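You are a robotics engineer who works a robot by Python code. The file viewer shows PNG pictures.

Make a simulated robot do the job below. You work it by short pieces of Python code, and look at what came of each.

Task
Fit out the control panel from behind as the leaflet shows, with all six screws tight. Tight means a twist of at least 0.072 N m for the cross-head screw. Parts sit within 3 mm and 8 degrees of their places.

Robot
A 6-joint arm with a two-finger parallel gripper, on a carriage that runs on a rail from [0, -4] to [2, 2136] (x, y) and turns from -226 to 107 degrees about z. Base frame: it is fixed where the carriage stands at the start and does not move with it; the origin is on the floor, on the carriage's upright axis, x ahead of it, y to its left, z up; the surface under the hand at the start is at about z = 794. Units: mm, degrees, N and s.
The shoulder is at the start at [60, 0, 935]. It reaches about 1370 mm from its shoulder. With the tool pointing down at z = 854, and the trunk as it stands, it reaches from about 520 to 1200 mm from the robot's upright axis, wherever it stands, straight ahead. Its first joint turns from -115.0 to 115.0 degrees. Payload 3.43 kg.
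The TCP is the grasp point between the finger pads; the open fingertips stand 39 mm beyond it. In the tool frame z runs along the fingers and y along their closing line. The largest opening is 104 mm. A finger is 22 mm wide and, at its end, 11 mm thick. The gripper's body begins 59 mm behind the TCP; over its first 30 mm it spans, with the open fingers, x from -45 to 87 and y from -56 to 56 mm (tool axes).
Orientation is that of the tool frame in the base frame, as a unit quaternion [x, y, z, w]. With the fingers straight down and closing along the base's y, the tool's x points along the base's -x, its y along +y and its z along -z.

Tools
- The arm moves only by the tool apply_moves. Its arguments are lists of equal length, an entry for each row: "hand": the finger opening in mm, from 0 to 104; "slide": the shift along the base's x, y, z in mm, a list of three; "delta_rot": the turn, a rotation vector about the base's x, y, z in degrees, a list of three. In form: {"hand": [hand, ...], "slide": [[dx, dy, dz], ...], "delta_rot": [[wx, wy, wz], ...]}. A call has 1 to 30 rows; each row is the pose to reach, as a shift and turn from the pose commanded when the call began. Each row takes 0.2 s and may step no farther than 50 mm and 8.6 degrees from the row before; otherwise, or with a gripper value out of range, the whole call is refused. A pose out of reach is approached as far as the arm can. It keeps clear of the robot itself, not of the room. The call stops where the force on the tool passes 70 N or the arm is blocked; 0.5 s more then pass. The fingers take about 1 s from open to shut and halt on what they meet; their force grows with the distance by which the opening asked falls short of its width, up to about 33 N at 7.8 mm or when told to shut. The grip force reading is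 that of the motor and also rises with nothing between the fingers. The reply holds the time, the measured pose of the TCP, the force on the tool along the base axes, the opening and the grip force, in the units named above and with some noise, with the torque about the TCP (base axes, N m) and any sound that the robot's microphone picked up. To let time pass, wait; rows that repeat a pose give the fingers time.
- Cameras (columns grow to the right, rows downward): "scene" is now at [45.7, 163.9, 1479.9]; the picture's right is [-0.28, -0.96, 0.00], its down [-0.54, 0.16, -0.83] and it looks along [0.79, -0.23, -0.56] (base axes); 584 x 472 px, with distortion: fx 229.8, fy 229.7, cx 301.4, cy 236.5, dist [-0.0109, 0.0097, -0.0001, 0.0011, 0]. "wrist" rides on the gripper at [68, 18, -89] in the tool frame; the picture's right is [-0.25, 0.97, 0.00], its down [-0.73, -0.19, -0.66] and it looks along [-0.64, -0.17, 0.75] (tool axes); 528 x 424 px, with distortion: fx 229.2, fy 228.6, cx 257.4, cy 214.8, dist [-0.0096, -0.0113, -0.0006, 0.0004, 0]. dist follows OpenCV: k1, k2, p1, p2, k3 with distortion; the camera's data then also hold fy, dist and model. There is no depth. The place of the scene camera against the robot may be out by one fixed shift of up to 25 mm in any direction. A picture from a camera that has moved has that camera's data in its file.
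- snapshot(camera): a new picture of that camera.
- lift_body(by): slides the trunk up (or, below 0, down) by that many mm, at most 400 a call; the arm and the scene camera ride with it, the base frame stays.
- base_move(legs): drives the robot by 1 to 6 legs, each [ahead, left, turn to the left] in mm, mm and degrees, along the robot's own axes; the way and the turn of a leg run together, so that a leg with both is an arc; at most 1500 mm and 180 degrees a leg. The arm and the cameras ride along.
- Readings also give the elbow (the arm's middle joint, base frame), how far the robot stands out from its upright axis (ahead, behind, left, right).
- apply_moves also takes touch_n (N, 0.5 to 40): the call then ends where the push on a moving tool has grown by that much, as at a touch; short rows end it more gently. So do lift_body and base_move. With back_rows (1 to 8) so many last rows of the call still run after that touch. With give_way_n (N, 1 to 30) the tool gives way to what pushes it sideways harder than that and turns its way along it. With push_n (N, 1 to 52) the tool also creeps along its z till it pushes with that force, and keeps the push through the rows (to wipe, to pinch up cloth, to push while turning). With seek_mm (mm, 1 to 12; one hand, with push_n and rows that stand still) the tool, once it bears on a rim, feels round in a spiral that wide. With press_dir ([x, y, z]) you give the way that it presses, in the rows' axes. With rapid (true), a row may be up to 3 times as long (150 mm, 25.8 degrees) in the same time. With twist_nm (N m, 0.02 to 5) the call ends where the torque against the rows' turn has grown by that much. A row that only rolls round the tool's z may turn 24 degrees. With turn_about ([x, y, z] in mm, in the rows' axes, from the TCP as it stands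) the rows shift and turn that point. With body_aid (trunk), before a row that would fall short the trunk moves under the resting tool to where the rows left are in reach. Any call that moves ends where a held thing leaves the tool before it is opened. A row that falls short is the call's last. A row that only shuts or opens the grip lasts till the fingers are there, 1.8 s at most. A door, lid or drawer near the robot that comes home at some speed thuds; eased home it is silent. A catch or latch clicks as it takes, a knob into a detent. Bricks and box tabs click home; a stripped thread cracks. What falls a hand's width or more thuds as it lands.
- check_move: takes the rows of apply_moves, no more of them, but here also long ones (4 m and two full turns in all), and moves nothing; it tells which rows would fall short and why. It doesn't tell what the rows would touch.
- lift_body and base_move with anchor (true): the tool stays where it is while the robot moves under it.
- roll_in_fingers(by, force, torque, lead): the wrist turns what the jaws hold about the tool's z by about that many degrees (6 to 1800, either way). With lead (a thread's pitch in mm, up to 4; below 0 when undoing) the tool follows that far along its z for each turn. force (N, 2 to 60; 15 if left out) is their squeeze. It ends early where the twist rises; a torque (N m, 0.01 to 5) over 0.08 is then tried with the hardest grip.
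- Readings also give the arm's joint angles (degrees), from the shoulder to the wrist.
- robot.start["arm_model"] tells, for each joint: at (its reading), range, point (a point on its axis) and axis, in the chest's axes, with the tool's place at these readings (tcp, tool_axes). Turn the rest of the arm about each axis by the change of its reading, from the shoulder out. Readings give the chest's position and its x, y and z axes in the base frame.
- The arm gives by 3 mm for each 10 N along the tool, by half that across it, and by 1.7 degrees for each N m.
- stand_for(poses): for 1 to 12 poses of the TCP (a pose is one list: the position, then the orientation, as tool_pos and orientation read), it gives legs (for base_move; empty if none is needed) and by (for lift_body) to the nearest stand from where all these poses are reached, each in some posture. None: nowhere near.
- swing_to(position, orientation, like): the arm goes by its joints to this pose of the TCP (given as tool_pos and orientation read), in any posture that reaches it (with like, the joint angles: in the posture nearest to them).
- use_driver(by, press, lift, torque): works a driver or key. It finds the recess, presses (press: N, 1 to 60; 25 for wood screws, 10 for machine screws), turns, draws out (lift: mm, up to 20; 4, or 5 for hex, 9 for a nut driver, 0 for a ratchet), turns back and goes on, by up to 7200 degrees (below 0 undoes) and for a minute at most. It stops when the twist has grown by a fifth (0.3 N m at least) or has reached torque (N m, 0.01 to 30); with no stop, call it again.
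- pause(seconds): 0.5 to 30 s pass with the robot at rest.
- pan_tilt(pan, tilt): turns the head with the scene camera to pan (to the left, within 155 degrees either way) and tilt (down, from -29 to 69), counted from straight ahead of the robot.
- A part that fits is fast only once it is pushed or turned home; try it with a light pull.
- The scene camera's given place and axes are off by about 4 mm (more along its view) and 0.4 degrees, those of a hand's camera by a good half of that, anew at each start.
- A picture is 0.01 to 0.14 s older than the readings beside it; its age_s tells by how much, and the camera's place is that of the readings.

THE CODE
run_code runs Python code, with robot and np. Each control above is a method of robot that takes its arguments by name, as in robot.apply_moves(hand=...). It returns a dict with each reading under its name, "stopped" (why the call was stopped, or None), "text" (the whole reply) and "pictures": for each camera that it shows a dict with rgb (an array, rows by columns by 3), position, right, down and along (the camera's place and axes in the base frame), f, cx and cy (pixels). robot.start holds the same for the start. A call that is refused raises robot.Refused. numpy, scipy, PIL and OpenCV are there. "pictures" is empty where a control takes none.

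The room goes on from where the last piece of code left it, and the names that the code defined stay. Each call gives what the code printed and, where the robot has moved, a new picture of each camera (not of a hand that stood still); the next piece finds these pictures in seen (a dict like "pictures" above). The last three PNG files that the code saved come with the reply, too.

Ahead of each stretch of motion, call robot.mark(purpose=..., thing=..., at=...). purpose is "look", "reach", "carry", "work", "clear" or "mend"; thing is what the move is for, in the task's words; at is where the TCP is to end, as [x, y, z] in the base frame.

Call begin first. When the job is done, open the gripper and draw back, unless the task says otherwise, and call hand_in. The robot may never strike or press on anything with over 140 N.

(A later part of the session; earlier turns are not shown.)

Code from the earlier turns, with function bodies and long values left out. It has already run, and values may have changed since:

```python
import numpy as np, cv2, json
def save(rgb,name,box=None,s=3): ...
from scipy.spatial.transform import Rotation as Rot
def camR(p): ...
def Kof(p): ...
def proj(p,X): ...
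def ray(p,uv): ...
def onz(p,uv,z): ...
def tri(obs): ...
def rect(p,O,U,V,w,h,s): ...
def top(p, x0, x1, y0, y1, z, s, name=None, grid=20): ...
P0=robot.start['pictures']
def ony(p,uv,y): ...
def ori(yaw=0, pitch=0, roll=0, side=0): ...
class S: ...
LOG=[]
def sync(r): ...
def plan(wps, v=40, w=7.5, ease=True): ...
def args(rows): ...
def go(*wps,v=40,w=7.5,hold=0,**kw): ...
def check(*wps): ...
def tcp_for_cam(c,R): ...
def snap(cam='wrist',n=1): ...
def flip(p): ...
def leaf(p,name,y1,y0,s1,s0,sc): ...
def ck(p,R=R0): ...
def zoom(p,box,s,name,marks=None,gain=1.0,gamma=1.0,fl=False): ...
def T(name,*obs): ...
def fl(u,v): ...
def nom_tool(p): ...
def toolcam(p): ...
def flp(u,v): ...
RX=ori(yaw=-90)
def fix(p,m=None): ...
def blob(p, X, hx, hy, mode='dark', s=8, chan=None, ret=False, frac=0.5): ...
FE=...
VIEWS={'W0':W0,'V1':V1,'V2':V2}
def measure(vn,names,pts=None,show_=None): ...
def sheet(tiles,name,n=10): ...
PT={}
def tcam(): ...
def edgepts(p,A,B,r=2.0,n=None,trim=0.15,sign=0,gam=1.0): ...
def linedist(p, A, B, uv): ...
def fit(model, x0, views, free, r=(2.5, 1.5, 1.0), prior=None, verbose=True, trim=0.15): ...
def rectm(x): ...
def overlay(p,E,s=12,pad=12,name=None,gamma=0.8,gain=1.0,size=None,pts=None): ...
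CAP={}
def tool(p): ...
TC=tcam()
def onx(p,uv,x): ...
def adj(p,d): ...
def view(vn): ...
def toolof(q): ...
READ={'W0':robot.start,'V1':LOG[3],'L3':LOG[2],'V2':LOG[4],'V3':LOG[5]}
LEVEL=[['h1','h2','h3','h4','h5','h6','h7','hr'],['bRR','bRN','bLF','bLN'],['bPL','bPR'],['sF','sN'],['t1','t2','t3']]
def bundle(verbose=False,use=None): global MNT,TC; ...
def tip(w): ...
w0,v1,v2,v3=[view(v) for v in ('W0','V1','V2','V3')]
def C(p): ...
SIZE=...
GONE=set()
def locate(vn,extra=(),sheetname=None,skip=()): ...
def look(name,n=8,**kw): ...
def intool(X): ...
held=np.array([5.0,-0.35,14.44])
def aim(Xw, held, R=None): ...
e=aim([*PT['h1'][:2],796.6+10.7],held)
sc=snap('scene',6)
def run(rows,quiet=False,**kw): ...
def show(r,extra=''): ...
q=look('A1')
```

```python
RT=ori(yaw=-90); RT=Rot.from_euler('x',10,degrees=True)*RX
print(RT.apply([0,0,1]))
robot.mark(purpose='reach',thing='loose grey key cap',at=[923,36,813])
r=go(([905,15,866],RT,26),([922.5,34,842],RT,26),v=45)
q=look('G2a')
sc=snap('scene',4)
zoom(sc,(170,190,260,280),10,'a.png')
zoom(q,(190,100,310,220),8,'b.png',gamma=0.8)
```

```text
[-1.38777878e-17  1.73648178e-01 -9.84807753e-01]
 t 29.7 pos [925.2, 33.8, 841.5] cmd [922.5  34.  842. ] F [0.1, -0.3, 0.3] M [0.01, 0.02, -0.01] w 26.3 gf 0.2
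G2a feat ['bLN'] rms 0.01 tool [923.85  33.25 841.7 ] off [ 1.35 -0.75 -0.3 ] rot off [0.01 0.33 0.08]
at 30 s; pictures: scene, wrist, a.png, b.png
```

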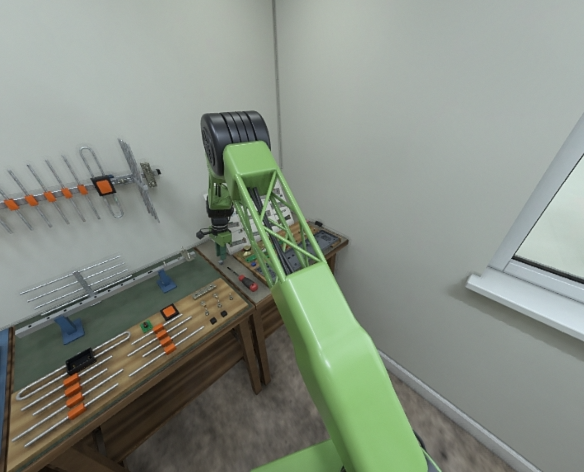

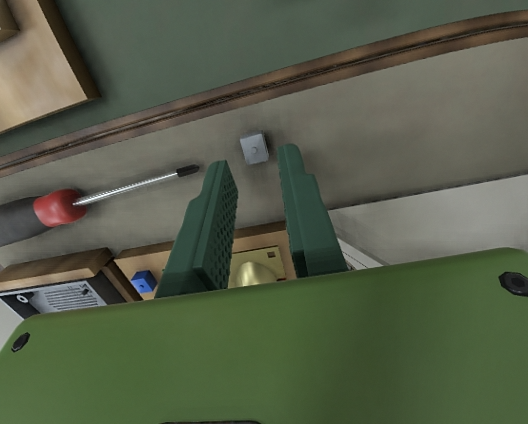

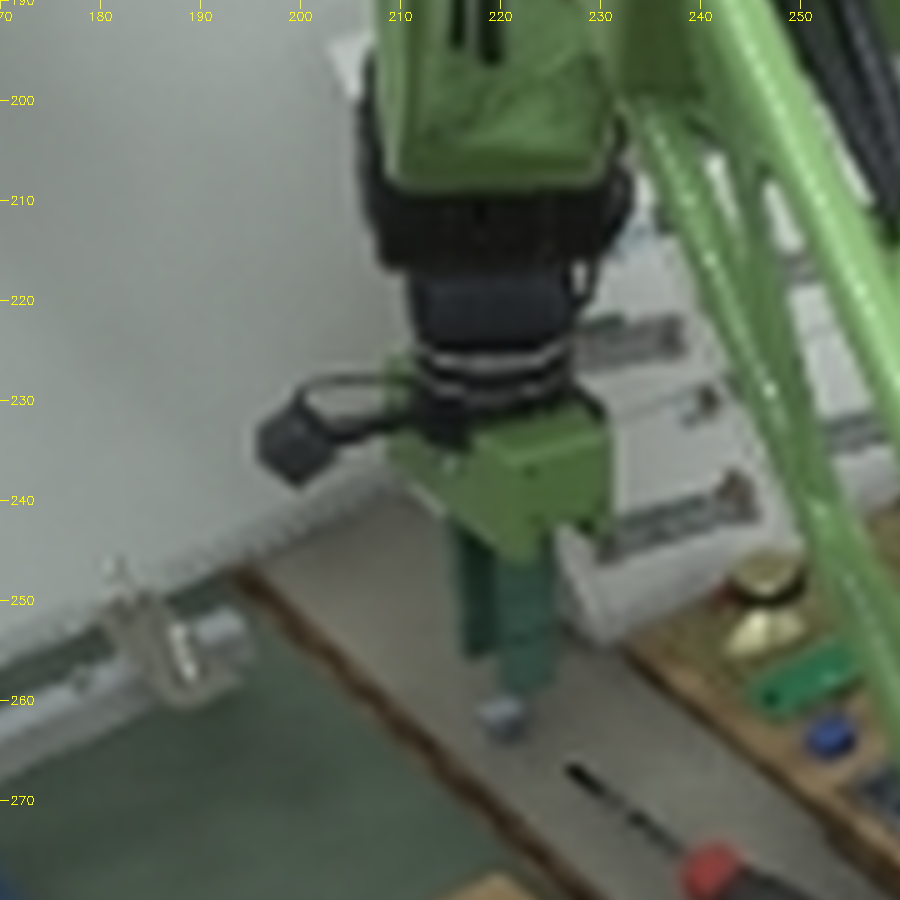

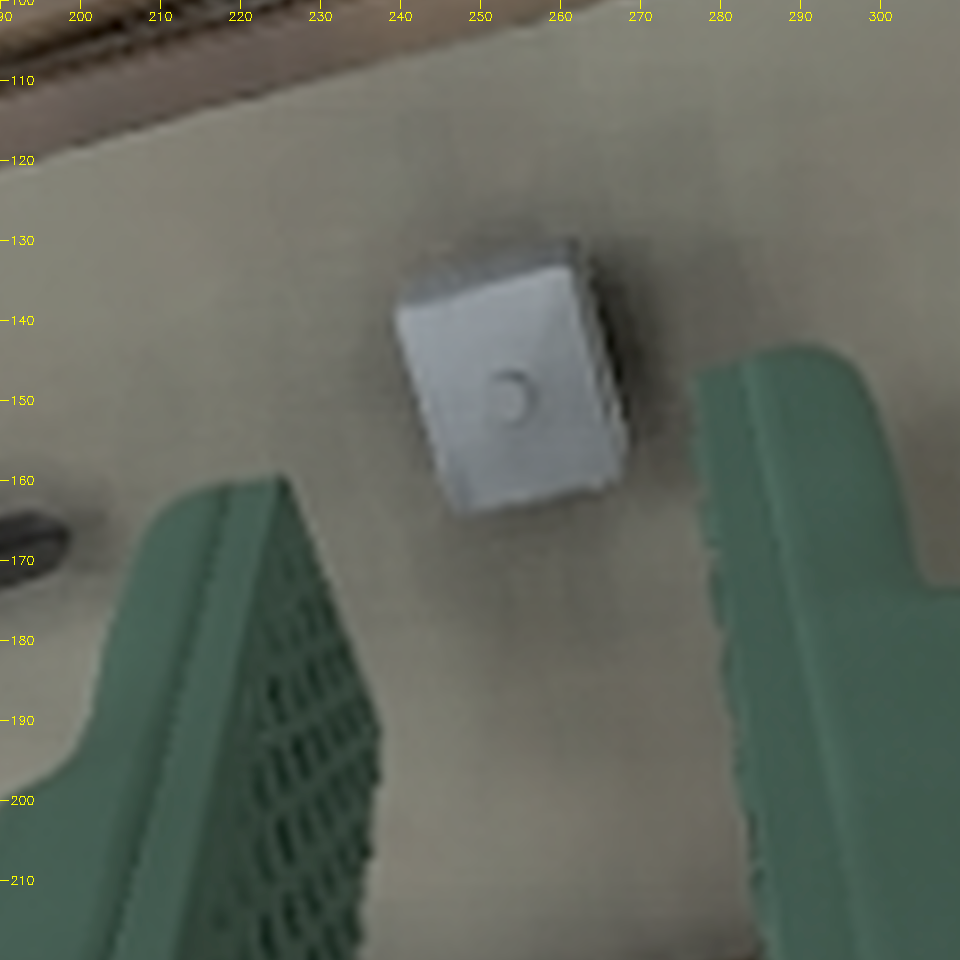

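```python
g2a=q
X=T('nub',(w0,(363,193)),(q,(253.5,149.7)))
c=onz(q,[(253.3,148.5)],797)[0]
g=fit(rectm,[c[0],c[1],797,1.5,13.7,16.8],[(q,None),(w0,[2,0,1])],range(6),r=(1.5,1,1))
g1=fit(rectm,[g[0],g[1],g[2],g[3],13.7,16.8],[(q,None)],[0,1,2,3],r=(1,1))
sheet([overlay(q,rectm(g),size=500,pad=8),overlay(w0,rectm(g),size=500,pad=5)],'a.png',2)
print('table edge',onz(q,[(0,160),(265,73),(527,13)],781),onz(w0,[(374,200),(385,100),(396,10)],781))
```

```text
nub [922.8  43.5 797. ] [[np.float64(0.3), np.float64(-0.2)], [np.float64(0.8), np.float64(0.8)]]
fit [922.55, 44.28, 797.48, -0.0, 13.57, 16.57] rms 0.15 n 82
fit [922.31, 43.84, 795.73, -0.05, 13.7, 16.8] rms 0.14 n 66
table edge [[ 728.73952252   79.19136269  781.        ]
 [ 938.19628416   81.85031627  781.        ]
 [1081.66531378   80.2863924   781.        ]] [[959.44322429  70.51963654 781.        ]
 [773.11823204  73.23891294 781.        ]
 [671.22472354  77.86314049 781.        ]]
at 30 s; pictures: a.png
```

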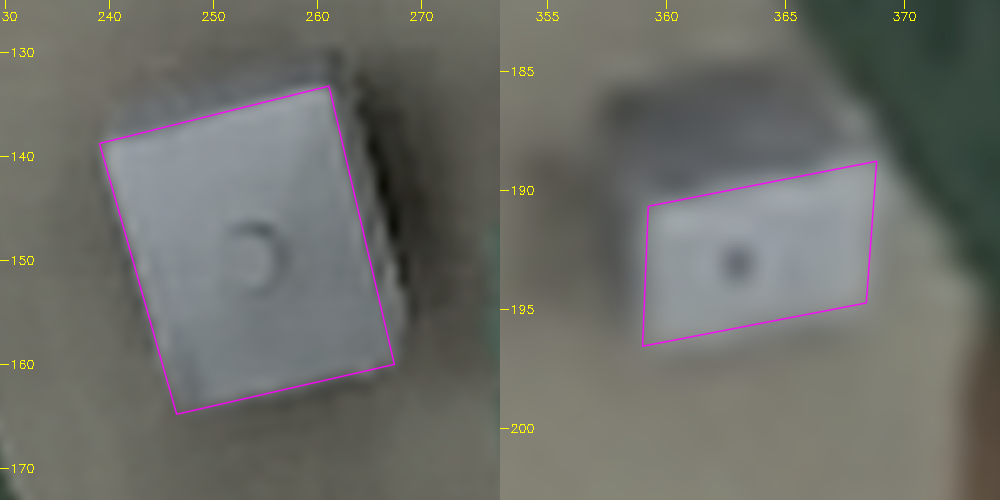

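```python
robot.mark(purpose='reach',thing='loose grey key cap',at=[923,35.7,813.2])
e=aim([922.5,39.7,790.8],[0,-0.35,22.9])
r=go((e+[0,0,10],None,21),(e,None,21,6))
r=go((None,None,7))
q=look('G2')
g=fit(rectm,[922.5,44.2,797.3,0,13.7,16.8],[(q,[1,3])],[1,2])
g=fit(rectm,[922.5,44.2,797.3,0,13.7,16.8],[(q,[1,3])],[1,5])
held=intool(g[:3]); print(held)
sheet([overlay(q,rectm(g),size=500,pad=14)],'a.png',1)
```

```text
t 30.7 pos [922.9, 35.5, 813.8] cmd [921.6  36.5 813.6] F [0.5, -0.1, -0.2] M [0.0, 0.0, 0.03] w 20.8 gf 0.1
 t 31.7 pos [922.9, 35.5, 813.7] cmd [921.6  36.5 813.6] F [-0.3, -0.3, 0.1] M [0.01, 0.01, 0.0] w 14.4 gf 23.0
    mean force: [0.03, 0.24, 0.1]
G2 feat [] rms None tool [922.06  35.38 814.34] off [ 0.42 -1.09  0.7 ] rot off [0.01 0.3  0.11]
fit [922.5, 43.44, 797.2, 0.0, 13.7, 16.8] rms 0.34 n 33
fit [922.5, 43.48, 797.3, 0.0, 13.7, 16.78] rms 0.33 n 33
[ 5.00504811  0.54341815 18.18596572]
at 32 s; pictures: scene, wrist, a.png
```

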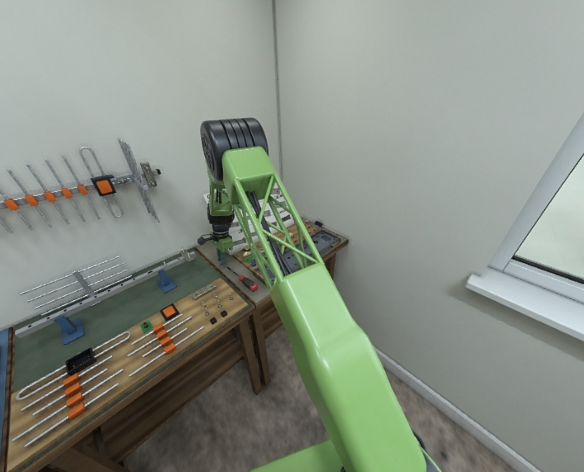

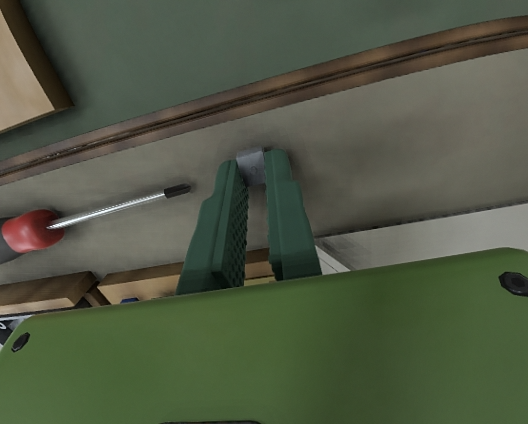

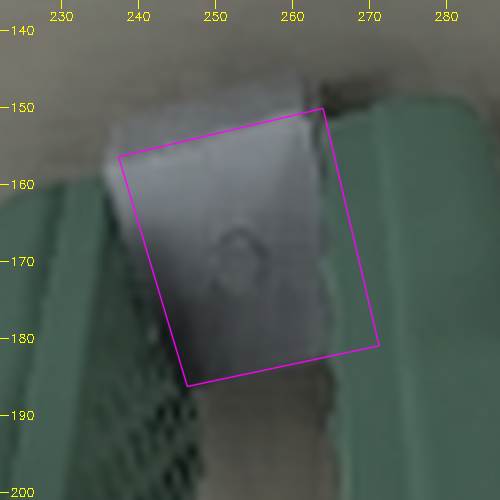

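```python
held=np.array([5.2,-0.35,17.7]); ZT=807.3
S.off=np.array([1.1,-0.7,-0.3])
e=aim([*PT['h2'][:2],ZT],held)
robot.mark(purpose='carry',thing='grey key cap',at=[float(x) for x in e])
p=S.p.copy()
r=go((p+[0,0,12],None,None,12),(p+[-15,-5,50],None,None),([800,-50,872],None,None),(e+[8,8,40],None,None),(e+[0,0,11],None,None,15),v=45)
q=look('P2')
print('cap',(S.t+S.Rm.apply(held)).round(2),PT['h2'].round(2))
zoom(q,(200,100,320,220),8,'b.png',gamma=0.7)
```

```text
t 34.4 pos [722.5, -170.9, 835.9] cmd [ 721.7 -170.1  835.1] F [0.1, -1.1, 0.4] M [0.0, 0.01, 0.0] w 14.4 gf 22.7
P2 feat ['bPL'] rms 0.01 tool [ 723.07 -170.89  835.76] off [ 1.4  -0.74  0.63] rot off [0.04 0.26 0.11]
cap [ 722.63 -162.68  819.24] [ 722.32 -162.65  796.61]
at 34 s; pictures: scene, wrist, b.png
```

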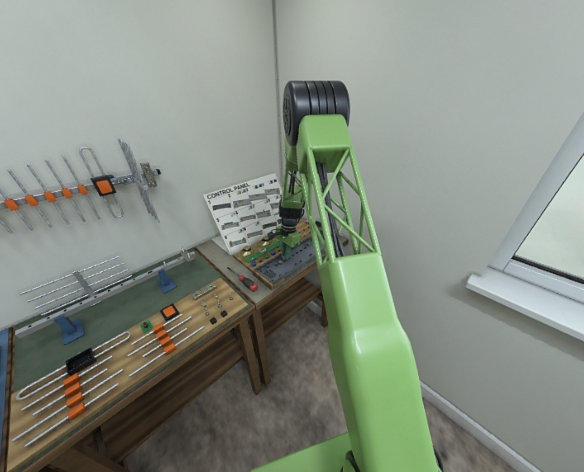

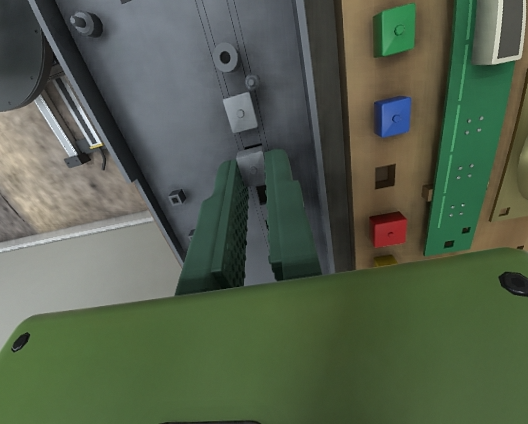

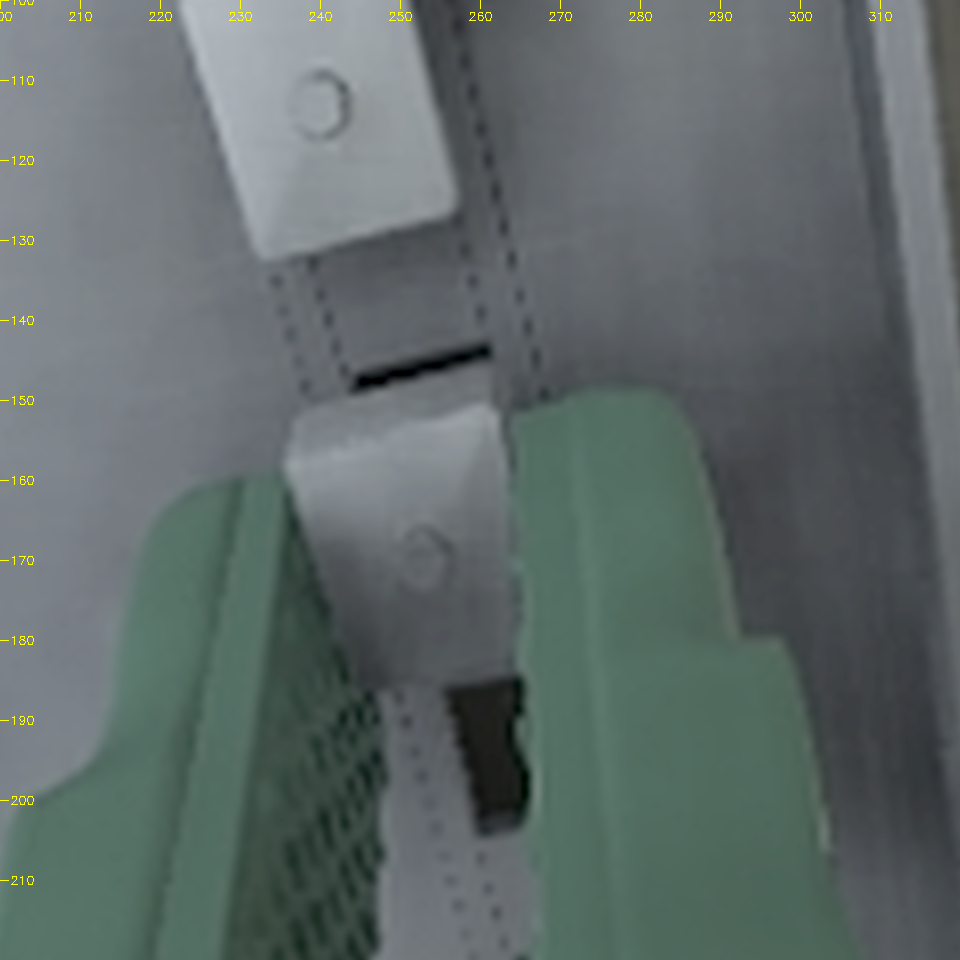

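```python
def seat(Xw,held,over=1.5,tn=3,start=8):
    e=aim(Xw,held)
    r=go((e+[0,0,start],None,None,4),(e+[0,0,-over],None,None,2),touch_n=tn,hold=1)
    print('top z about',(S.p+S.off+(S.roff*S.R).apply(held)).round(2)); return r
r=seat([*PT['h2'][:2],ZT],held)
q=look('P2b')
print('cap',(S.t+S.Rm.apply(held)).round(2))
zoom(q,(200,100,320,220),6,'b.png',gamma=0.7)
```

```text
t 35.9 pos [723.3, -171.2, 828.1] cmd [ 721.4 -170.1  827.5] F [0.1, 0.3, 0.4] M [0.03, -0.01, -0.03] w 14.4 gf 22.5
    stopped in row 5: the force on the tool changed by as much as was asked; the commanded pose now lies on the row's line, as far along as the tool got
top z about [ 722.32 -162.65  811.6 ]
P2b feat ['bPL'] rms 0.01 tool [ 723.33 -170.95  828.86] off [ 1.97 -0.84  1.37] rot off [0.07 0.31 0.13]
cap [ 722.87 -162.74  812.34]
at 36 s; pictures: scene, wrist, b.png
```

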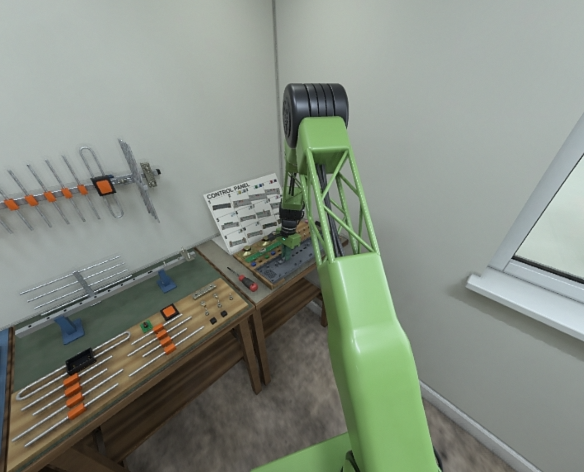

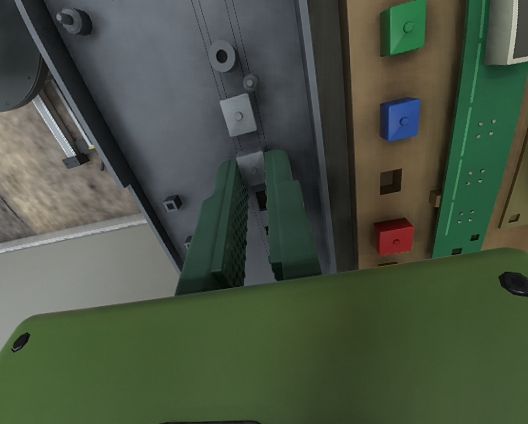

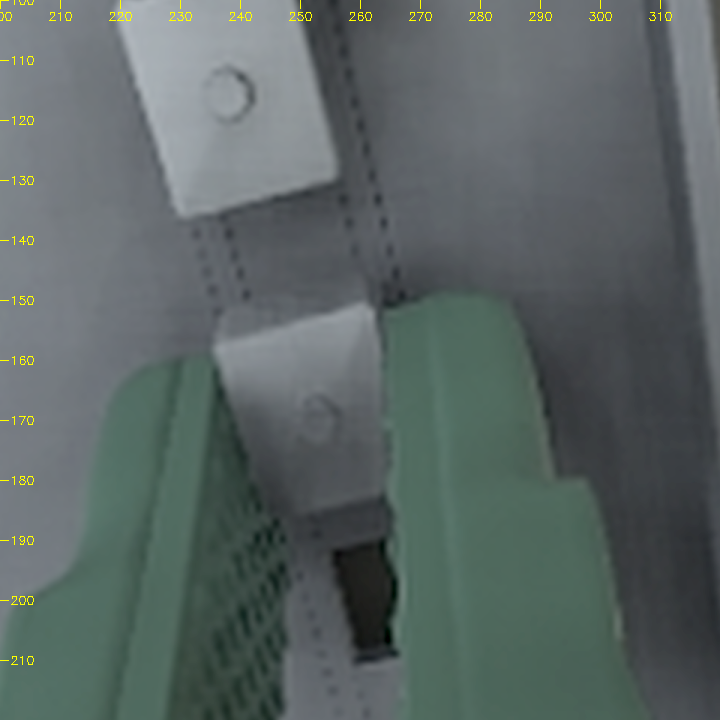

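```python
LEVEL[4]+=['e5','e2']; LEVEL.append(['j1','j2']); LEVEL.append(['j3','j4'])
FE['e5']=([797.6,-194.8,793.7],9,11); FE['e2']=([797.5,-83.4,793.7],9,11); SIZE['e5']=SIZE['e2']=(11.0,14.0)
qa=view('A1')
for n,uv in {'e5':(354,181)}.items(): print(blob(qa,FE[n][0],9,11))
for vn in ('P1','P1b','P2','P2b'):
    print(vn,blob(view(vn),FE['e5'][0],9,11)[:2])
print(blob(w0,FE['e2'][0],9,11)[:2])
c1=fit(rectm,[722.3,-136.7,807.3,0,13.7,16.8],[(qa,None)],[0,1,3,4,5])
for vn in ('P2','P2b'):
    qq=view(vn); fit(rectm,c1,[(qq,None)],[0,1,3,4,5]); fit(rectm,CAP['blue2'],[(qq,None)],[0,1,3,4,5])
def boxm(x):
    # held cap: top centre, turn vector (deg) on top of the base turn, in the tool frame
    R=Rot.from_rotvec(x[3:6],degrees=True)*BOXR; sx,sy,sz=x[6:9]
    C=[np.array(x[:3])+R.apply([a*sx/2,b*sy/2,-c*sz]) for c in (0,1) for a,b in ((1,1),(1,-1),(-1,-1),(-1,1))]
    return [(C[i],C[(i+1)%4]) for i in range(4)]+[(C[i],C[i+4]) for i in range(4)]+[(C[4+i],C[4+(i+1)%4]) for i in range(4)]
def tv(q): 
    p=dict(TC); p['rgb']=q['rgb']; return p
BOXR=RT.inv()
x=[5.2,-0.35,17.7,0,0,0,13.7,16.8,10.7]
sheet([overlay(tv(view(vn)),boxm(x),size=700,pad=6,gamma=0.6) for vn in ('P2','P2b')],'a.png',2)
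sheet([zoom(view(vn),(228,140,278,195),14,None,gain=1.6) for vn in ('P2','P2b')],'b.png',2)
```

```text
(array([ 797.58432483, -194.76029273,  793.7       ]), (np.float64(11.420851667714697), np.float64(14.494089408999775)), np.False_)
P1 (array([ 797.76489313, -194.77813528,  793.7       ]), (np.float64(11.648206082155642), np.float64(14.645943657146816)))
P1b (array([ 797.66083138, -194.62959209,  793.7       ]), (np.float64(11.73233548408335), np.float64(14.702885604423178)))
P2 (array([ 797.66635003, -194.55733912,  793.7       ]), (np.float64(11.632787571547075), np.float64(14.690920088205399)))
P2b (array([ 798.27756498, -195.1580088 ,  793.7       ]), (np.float64(11.888019049315297), np.float64(14.822906254615752)))
(array([797.81294368, -83.34542097, 793.7       ]), (np.float64(10.626097591950423), np.float64(14.038932193241576)))
fit [721.87, -136.65, 807.3, 0.6, 13.81, 16.82] rms 0.07 n 59
fit [722.04, -136.48, 807.3, 0.81, 13.7, 16.65] rms 0.07 n 86
fit [797.69, -157.48, 804.42, 0.68, 13.62, 16.59] rms 0.05 n 87
fit [722.04, -136.74, 807.3, 0.84, 13.85, 16.83] rms 0.07 n 91
fit [798.35, -157.84, 804.42, 0.35, 13.76, 16.77] rms 0.06 n 91
at 36 s; pictures: a.png, b.png
```

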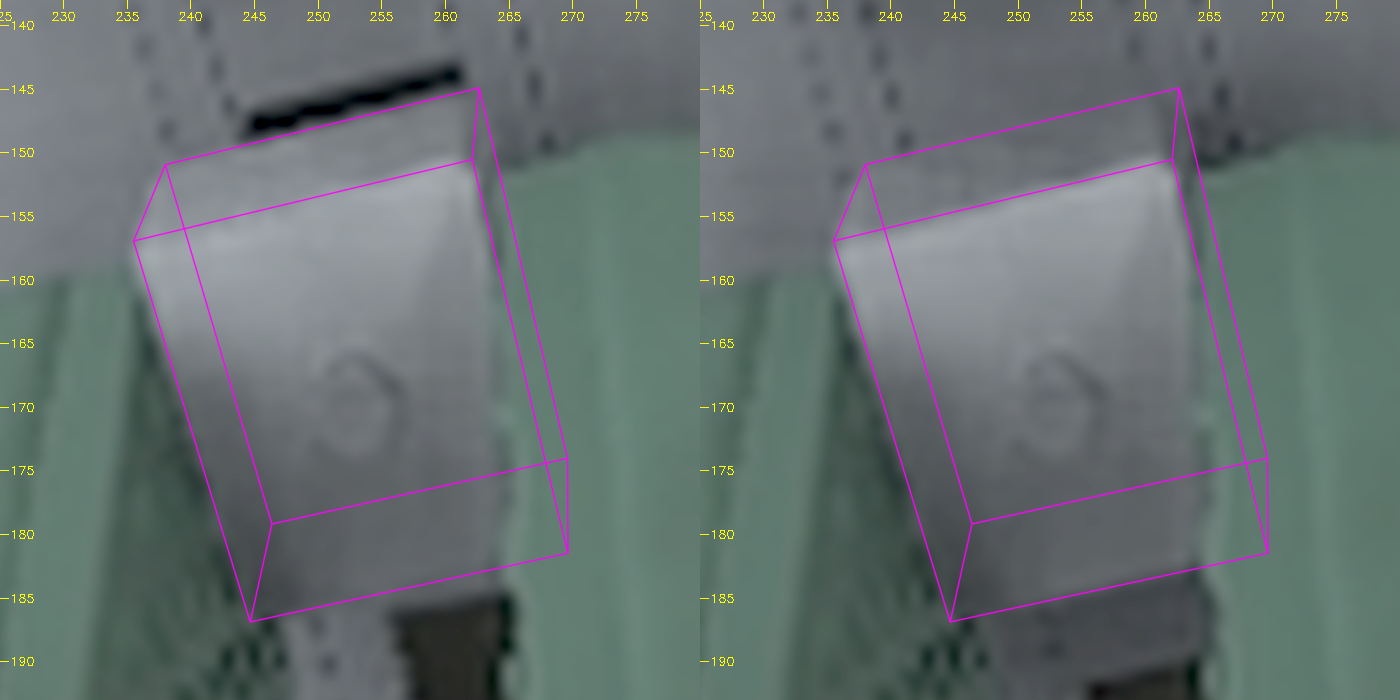

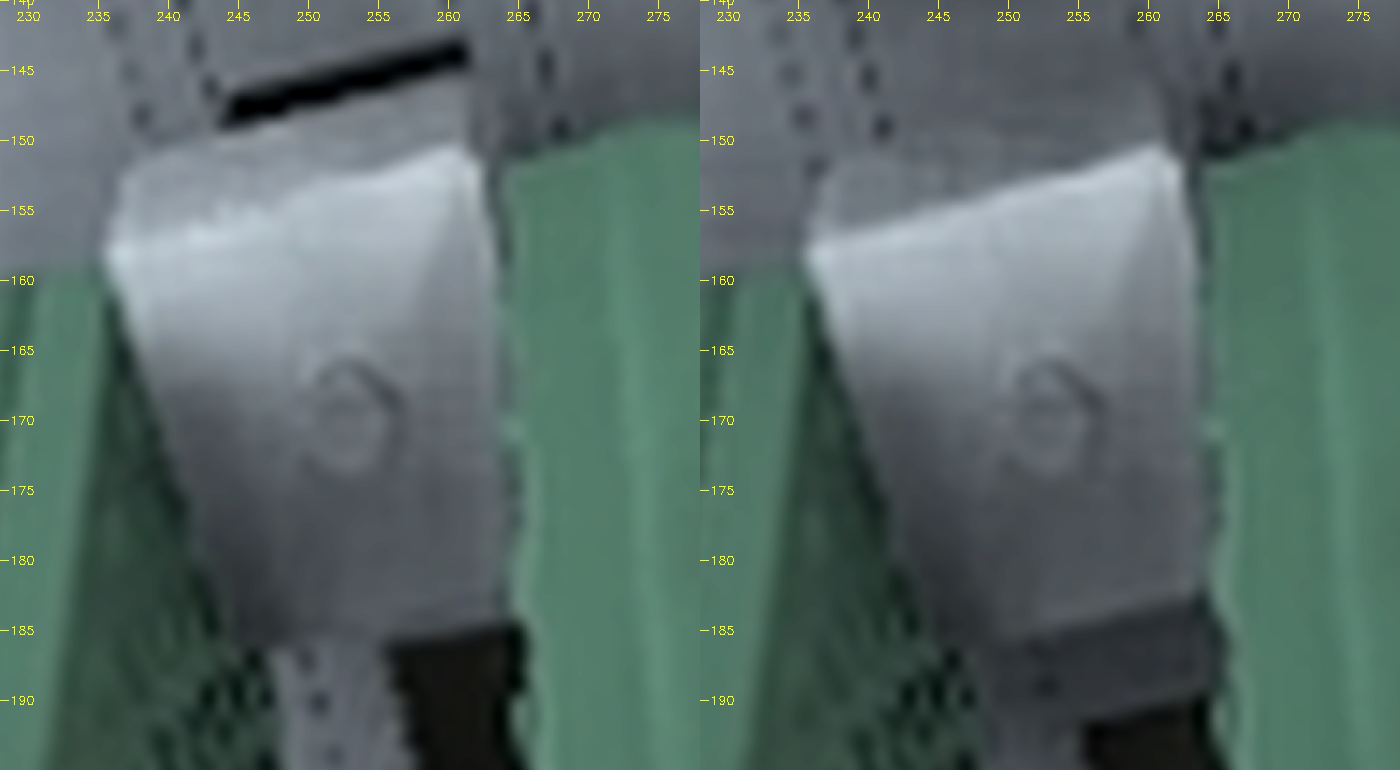

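```python
PT['e5']=np.array([797.62,-194.75,793.7]); PT['e2']=np.array([797.6,-83.4,793.7]); SIZE['e5']=SIZE['e2']=(11.3,14.4)
RECT={'blue2':CAP['blue2'].copy(),'red':CAP['red'].copy(),'yellow':CAP['yellow'].copy(),'c1':np.array([721.9,-136.62,807.3,0.7,13.7,16.75])}
RECT['green']=fit(rectm,CAP['green'],[(qa,None)],[0,1,3,4,5]); RECT['blue1']=CAP['blue1'].copy()
def rectobs(p,skip=()):
    out=[]
    for n,x in RECT.items():
        if n in skip: continue
        U=proj(p,[e[0] for e in rectm(x)])
        if U.min()<3 or U[:,0].max()>524: continue
        try:
            y=fit(rectm,x,[(p,None)],[0,1,3,4,5],r=(2.5,1.2,1),verbose=False)
        except Exception: continue
        E=rectm(y); rs=[]
        for A,B in E:
            uv=edgepts(p,A,B,r=1.0); rs.append(np.sqrt(np.mean(linedist(p,A,B,uv)**2)) if len(uv)>2 else 9)
        if max(rs)<0.3 and np.abs(y[4:]-x[4:]).max()<0.4 and np.abs(y[:2]-x[:2]).max()<2 and abs(y[3]-x[3])<2.5: out.append((x[:3],proj(p,y[:3])[0],n))
    return out
_loc=locate
def locate(vn,**kw):
    import io,contextlib
    with contextlib.redirect_stdout(io.StringIO()): q=_loc(vn,**kw)
    ex=rectobs(q); print([e[2] for e in ex],end=' ')
    return _loc(vn,extra=ex,**kw)
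for vn in ('P2','P2b'):
    q=locate(vn); print('cap',(S.t+S.Rm.apply(held)).round(2))
p=tv(view('P2'))
xh=fit(boxm,[5.2,-0.5,17.7,2,0,0,13.7,16.8,10.7],[(p,[3,1,11,7,4,2])],[0,1,3,4,5],r=(1.2,1),prior={4:2,5:1.5,3:3})
overlay(p,boxm(xh),size=700,pad=6,gamma=0.6,name='a.png')
Rb=S.Rm*Rot.from_rotvec(xh[3:6],degrees=True)*BOXR
print('tilt',Rb.as_rotvec(degrees=True).round(2),'stem end',(S.t+S.Rm.apply(xh[:3])+Rb.apply([0,0,-16.7])).round(2))
```

```text
fit [797.54, -120.49, 804.43, 0.92, 13.59, 16.67] rms 0.06 n 75
['blue2', 'c1'] P2 feat ['bPL', 'e5'] rms 0.1 tool [ 722.99 -170.96  836.  ] off [ 1.63 -0.84  8.52] rot off [0.04 0.28 0.03]
cap [ 722.56 -162.75  819.48]
code24:6: RuntimeWarning: invalid value encountered in divide
  t=(b-a)/L; nr=np.array([-t[1],t[0]]); o=np.arange(-r-1,r+1.01,0.1)
['blue2', 'c1'] P2b feat ['bPL', 'e5'] rms 0.08 tool [ 723.07 -170.91  828.13] off [ 1.71 -0.79  0.64] rot off [0.09 0.34 0.02]
cap [ 722.62 -162.68  811.61]
fit [5.13, -0.42, 17.7, 2.2, 0.75, -0.79, 13.7, 16.8, 10.7] rms 0.21 n 72
tilt [0.85 2.38 1.18] stem end [ 721.86 -162.51  794.92]
at 36 s; pictures: a.png
```

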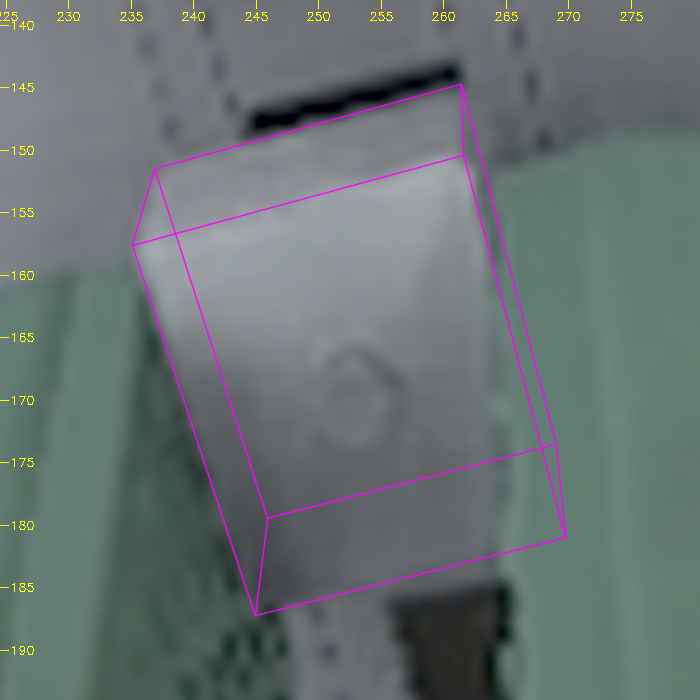

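```python
robot.mark(purpose='work',thing='grey key cap',at=[723,-171,823.8])
r=go((None,None,None),hold=2,push_n=6,seek_mm=2,press_dir=[0,0,-1])
q=look('P2c'); print('cap',(S.t+S.Rm.apply(held)).round(2))
zoom(q,(200,100,320,220),6,'b.png',gamma=0.7)
```

```text
t 41.2 pos [722.9, -169.7, 824.4] cmd [ 721.2 -168.9  823.8] F [-1.7, -1.7, -0.5] M [-0.04, 0.04, 0.05] w 14.0 gf 22.5
    mean force: [1.17, 0.4, 5.09] | the tool went since the first touch: [0.8, 0.8, 0.1] | stopped in row 3: it sank and bears again, or is held from two sides; the commanded pose is now the measured one
['blue2', 'red', 'c1'] P2c feat ['bPL', 'e5'] rms 0.08 tool [ 723.51 -170.46  824.1 ] off [ 2.32 -1.55  0.34] rot off [-0.19  0.53 -0.7 ]
cap [ 723.1  -162.31  807.55]
at 41 s; pictures: scene, wrist, b.png
```

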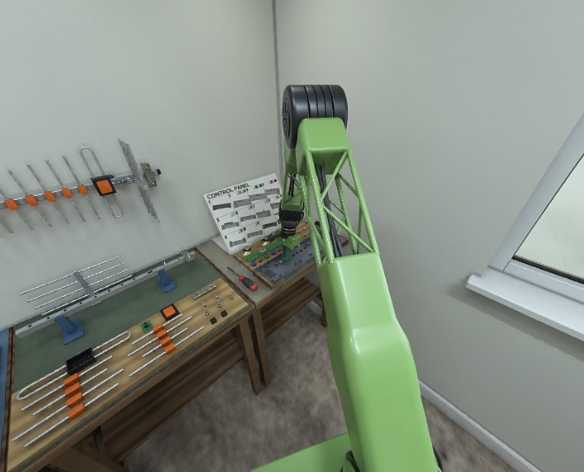

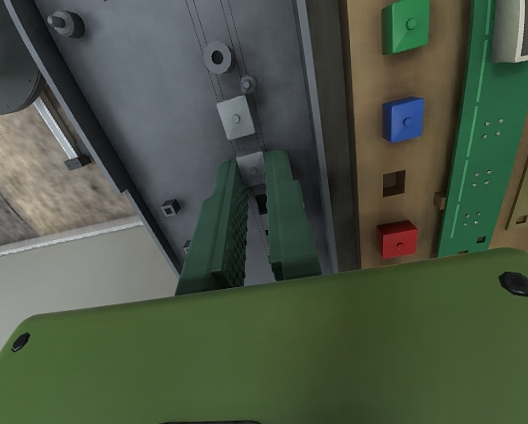

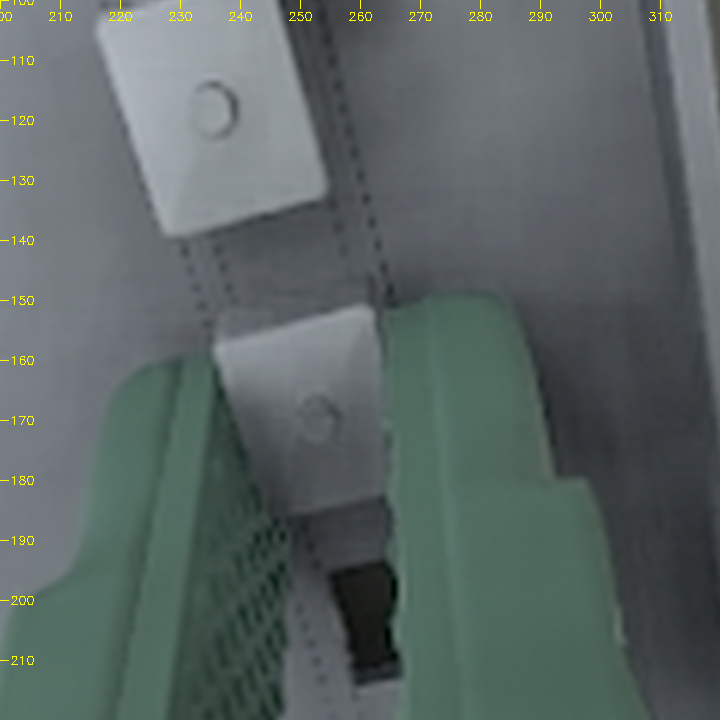

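```python
def rebase():
    S.p=S.t.copy(); S.R=S.Rm; S.off=np.zeros(3); S.roff=Rot.identity()
def look(name,n=8,rb=True,**kw):
    p=snap(n=n); p.pop('all'); VIEWS[name]=p; READ[name]=S.last
    q=locate(name,**kw)
    if rb: rebase()
    return q
import warnings; warnings.filterwarnings('ignore')
rebase(); GONE.add('h2')
def release(w=20,up=0.8):
    return go((S.p+[0,0,up],None,w),quiet=True)
def pickcap(name,key,dy=-4.5,w=19.5,close=7,wd=13.7,ztip=797.6,via=None):
    c=RECT[key]
    e=np.array([c[0]+0.35,c[1]+dy,ztip+tip(wd)])
    robot.mark(purpose='reach',thing=name,at=[float(x) for x in e])
    p=S.p.copy(); top_=np.array([0,0,852.])
    go((p+[0,0,12],None,None,12),(p*[1,1,0]+(e-p)*[.1,.1,0]+top_-[0,0,4],None,None),(e*[1,1,0]-(e-p)*[.1,.1,0]+top_,RX,w),(e+[0,0,12],RX,w,20),(e,RX,w,6),v=45,quiet=True)
    r=go((None,None,close))
    del RECT[key]
    q=look('G'+key)
    g=fit(rectm,c,[(q,[1,3])],[1,5]); held=intool(g[:3]); held[1]=-0.35; print('held',held.round(2))
    return q,held,g
def carry(name,hole,held,zt=807.3):
    e=aim([*PT[hole][:2],zt],held,RX)
    robot.mark(purpose='carry',thing=name,at=[float(x) for x in e])
    p=S.p.copy(); z=np.array([0,0,857.])
    go((p+[0,0,10],None,None,10),(p*[1,1,0]+(e-p)*[.05,.05,0]+z-[0,0,3],None,None),(e*[1,1,0]-(e-p)*[.1,.1,0]+z,RX,None),(e+[0,0,11],RX,None,15),v=45)
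    q=look('P'+hole); print('cap',(S.t+S.Rm.apply(held)).round(2),'hole',PT[hole].round(2)); return q
robot.mark(purpose='clear',thing='grey key cap',at=[723,-171,848])
release()
q,held,g=pickcap('yellow key cap','yellow')
a_=overlay(q,rectm(g),size=600,pad=14)
q=carry('yellow key cap','h3',held)
BOXR=RX.inv()
sheet([a_,overlay(tv(q),boxm([*held,0,0,0,13.7,16.8,10.7]),size=600,pad=14)],'a.png',2)
```

```text
t 44.9 pos [799.3, -272.7, 819.5] cmd [ 798.1 -273.4  820.5] F [0.1, -0.2, 1.2] M [0.02, 0.02, 0.02] w 14.1 gf 22.8
    mean force: [-0.3, 0.16, 0.01]
[] Gyellow feat ['h4', 'h5', 'h6', 'h7', 'bPR', 't1', 't2'] rms 0.11 tool [ 799.01 -273.01  819.98] off [ 0.92  0.38 -0.48] rot off [-0.08 -0.21 -0.21]
fit [797.74, -269.08, 804.43, 0.11, 13.62, 17.01] rms 0.14 n 36
held [ 3.95 -0.35 15.54]
 t 46.8 pos [721.3, -193.3, 833.6] cmd [ 722.7 -192.7  833.8] F [-0.5, -0.3, -0.8] M [0.02, 0.0, 0.0] w 14.1 gf 22.8
['blue2', 'red', 'c1'] Ph3 feat ['t2', 'e5'] rms 0.08 tool [ 721.54 -193.41  833.33] off [-1.15 -0.69 -0.5 ] rot off [ 0.26 -0.01  0.25]
cap [ 721.18 -189.39  817.82] hole [ 722.34 -188.76  796.61]
at 47 s; pictures: scene, wrist, a.png
```

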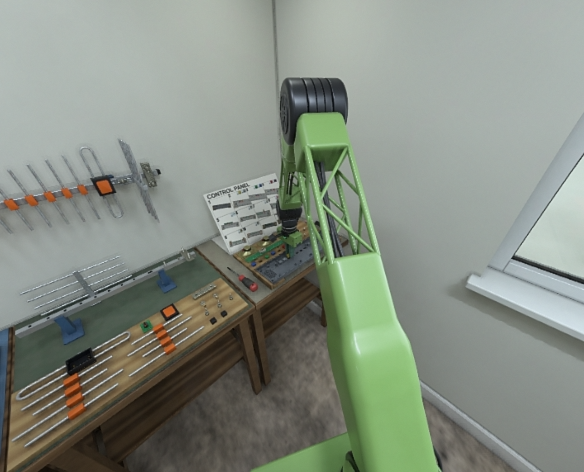

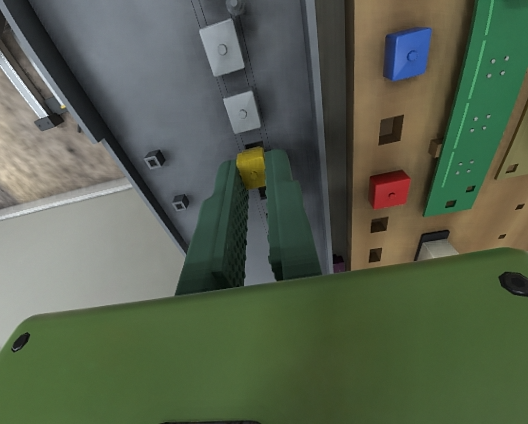

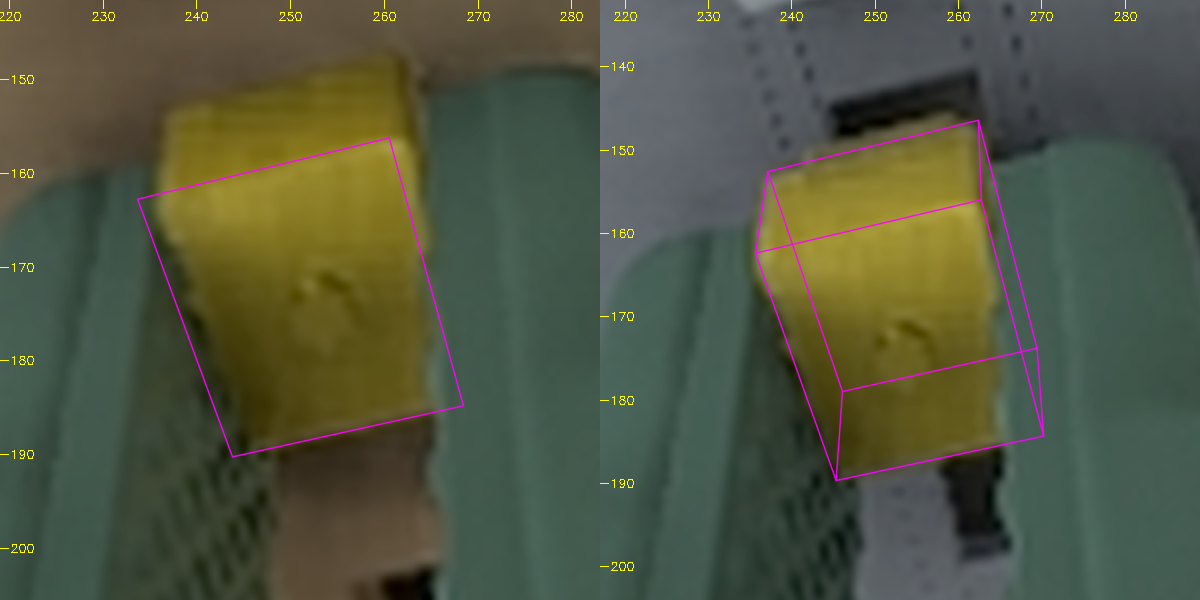

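```python
RECT['c2']=fit(rectm,[722.3,-162.6,807.3,0,13.7,16.8],[(q,None)],[0,1,3,4,5])
def seat(Xw,held,R=None,over=1.2,tn=6,start=8):
    R=S.R if R is None else R
    e=aim(Xw,held,R)
    r=go((e+[0,0,start],R,None,4),(e+[0,0,-over],None,None,2),touch_n=tn,hold=1)
    return r
held[1]=-0.55
r=seat([*PT['h3'][:2],ZT],held,RX)
q=look('Ph3b'); print('cap',(S.t+S.Rm.apply(held)).round(2))
```

```text
fit [722.67, -162.44, 807.3, 0.45, 13.77, 16.7] rms 0.07 n 91
 t 48.3 pos [724.1, -192.7, 822.6] cmd [ 722.9 -192.7  821.6] F [-0.2, -1.0, 1.6] M [-0.04, -0.02, 0.02] w 14.1 gf 21.9
['blue2', 'c1', 'c2'] Ph3b feat ['e5'] rms 0.06 tool [ 723.21 -192.35  822.9 ] off [0.32 0.37 1.26] rot off [-0.17  0.36 -0.27]
cap [ 722.58 -188.44  807.36]
at 48 s; pictures: scene, wrist
```

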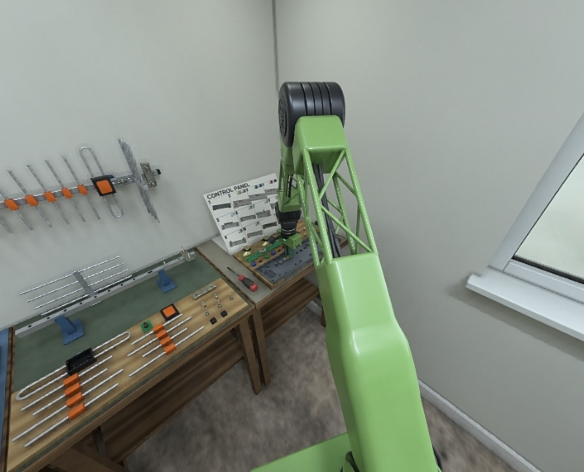

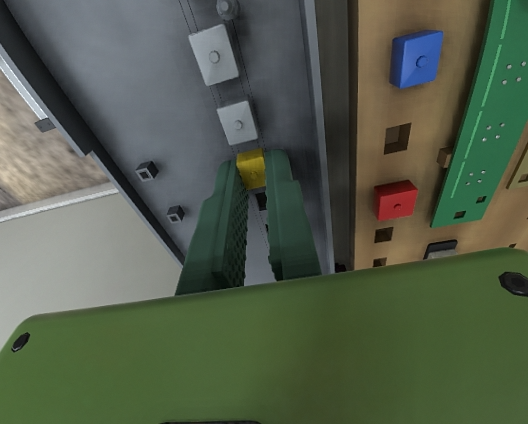

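```python
S.p=S.p-[0,0,0.8]; GONE.add('h3')
FE['e7']=([797.7,-268.8,793.7],9,11); PT['e7']=np.array([797.7,-268.85,793.7])
def docap(prev,name,key,hole):
    robot.mark(purpose='clear',thing=prev,at=[float(S.p[0]),float(S.p[1]),848])
    release(up=1.2)
    q,held,g=pickcap(name,key)
    a_=overlay(q,rectm(g),size=500,pad=14)
    q=carry(name,hole,held)
    sheet([a_,overlay(tv(q),boxm([*held,0,0,0,13.7,16.8,10.7]),size=500,pad=14)],'a.png',2)
    held[1]=-0.55
    return q,held
q,held=docap('yellow key cap','blue key cap','blue2','h4')
RECT['c3']=fit(rectm,[722.4,-188.6,807.3,0,13.7,16.8],[(q,None)],[0,1,3,4,5])
```

```text
t 52.0 pos [799.4, -161.4, 820.4] cmd [ 798.1 -162.3  820.5] F [-0.3, 0.7, 0.9] M [0.02, 0.02, -0.01] w 13.9 gf 22.8
    mean force: [-0.38, -0.05, 0.41]
['c1', 'green', 'c2'] Gblue2 feat ['bLF', 'bPL'] rms 0.11 tool [ 799.   -162.    820.52] off [0.93 0.26 0.06] rot off [ 0.33 -0.09  0.38]
fit [797.72, -157.6, 804.42, 0.58, 13.55, 16.85] rms 0.26 n 36
held [ 4.32 -0.35 16.12]
 t 53.8 pos [722.9, -219.2, 834.5] cmd [ 722.7 -219.2  834.4] F [-0.2, 0.0, 0.2] M [-0.03, 0.0, 0.0] w 13.9 gf 22.8
['red', 'c2'] Ph4 feat ['t2', 'e5'] rms 0.06 tool [ 722.77 -219.38  834.82] off [ 0.06 -0.21  0.4 ] rot off [-0.21 -0.01 -0.2 ]
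cap [ 722.44 -215.12  818.69] hole [ 722.35 -214.85  796.6 ]
fit [722.69, -188.5, 807.3, 0.55, 13.85, 16.74] rms 0.1 n 91
at 54 s; pictures: scene, wrist, a.png
```

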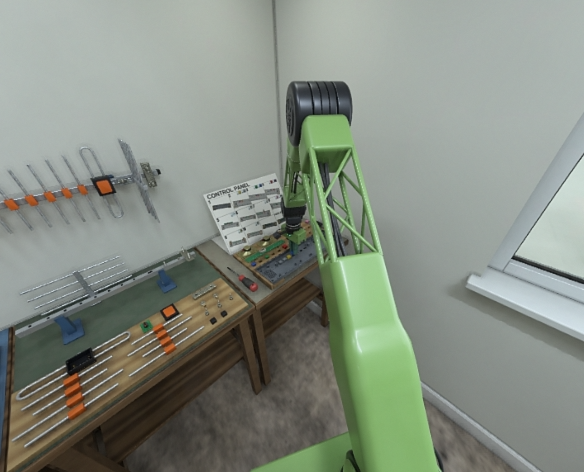

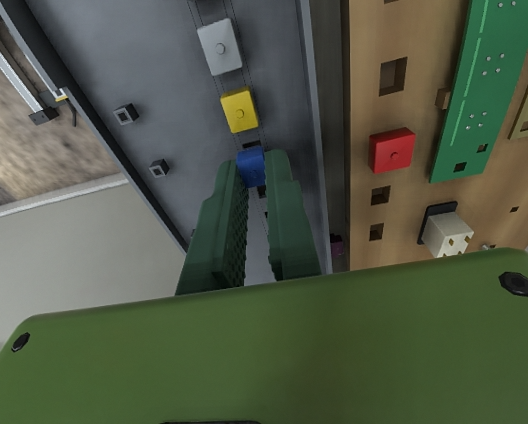

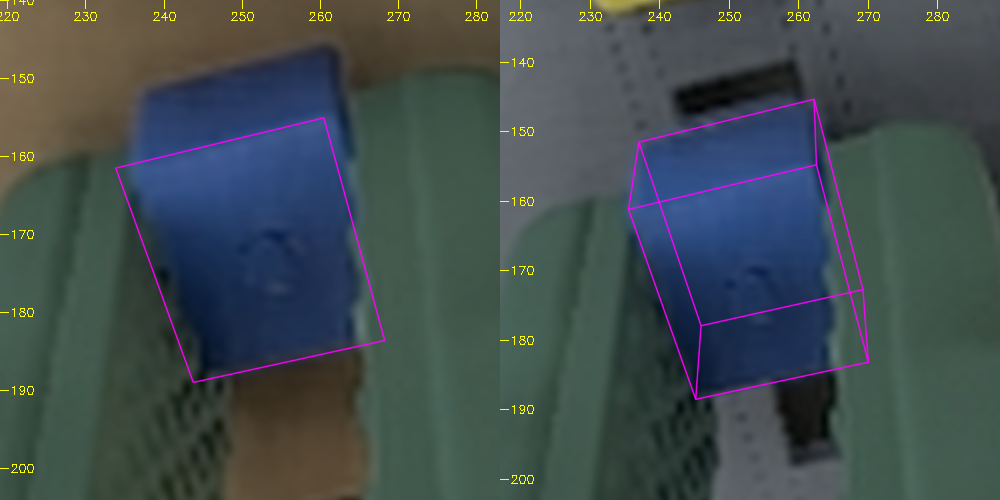

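```python
def seatcap(hole,held,zt=807.3,R=None):
    r=seat([*PT[hole][:2],zt],held,RX if R is None else R,over=0.8)
    pc=S.p.copy(); q=look('S'+hole); z=(S.t+S.Rm.apply(held)); print('cap',z.round(2))
    S.p[2]-=min(max(r['wrist_force'][2],0)*0.3,1.0)
    ok=z[2]<zt+0.9
    if ok: GONE.add(hole)
    return ok
if seatcap('h4',held):
    RECT['blue1']=fit(rectm,RECT['blue1'],[(w0,None)],[0,1])
    q,held=docap('blue key cap','second blue key cap','blue1','h5')
    RECT['c4']=fit(rectm,[722.4,-214.8,807.3,0,13.7,16.8],[(q,None)],[0,1,3,4,5])
```

```text
t 55.4 pos [722.8, -219.3, 822.7] cmd [ 722.9 -219.2  822.6] F [-1.1, 0.9, 3.1] M [0.03, -0.01, -0.02] w 13.9 gf 22.5
['red', 'c2', 'c3'] Sh4 feat ['e5'] rms 0.07 tool [ 722.54 -218.93  823.47] off [-0.36  0.23  0.85] rot off [-0.24 -0.15 -0.15]
cap [ 722.04 -214.68  807.33]
fit [797.3, -46.21, 804.43, 0.0, 13.7, 16.7] rms 0.08 n 26
 t 59.2 pos [796.9, -49.5, 819.7] cmd [797.6 -50.7 820.5] F [0.0, 0.1, -1.1] M [-0.03, -0.01, 0.02] w 14.2 gf 21.9
    mean force: [0.24, 0.1, -0.26]
[] Gblue1 feat ['bLN'] rms 0.01 tool [797.45 -50.25 820.38] off [-0.2   0.47 -0.08] rot off [ 0.19 -0.01  0.29]
fit [797.3, -46.49, 804.43, 0.0, 13.7, 16.99] rms 0.34 n 36
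held [ 3.7  -0.35 15.96]
 t 61.4 pos [722.6, -244.9, 833.5] cmd [ 722.8 -244.6  834.3] F [0.3, 0.0, 0.3] M [-0.01, 0.01, 0.01] w 14.2 gf 21.9
['red', 'c3'] Ph5 feat [] rms 0.02 tool [ 723.26 -246.09  834.28] off [ 0.48 -1.46  0.03] rot off [ 0.07  0.21 -0.18]
cap [ 722.87 -242.36  818.33] hole [ 722.43 -240.93  796.64]
fit [722.17, -214.59, 807.3, 1.04, 13.69, 16.59] rms 0.11 n 91
at 61 s; pictures: scene, wrist, a.png
```

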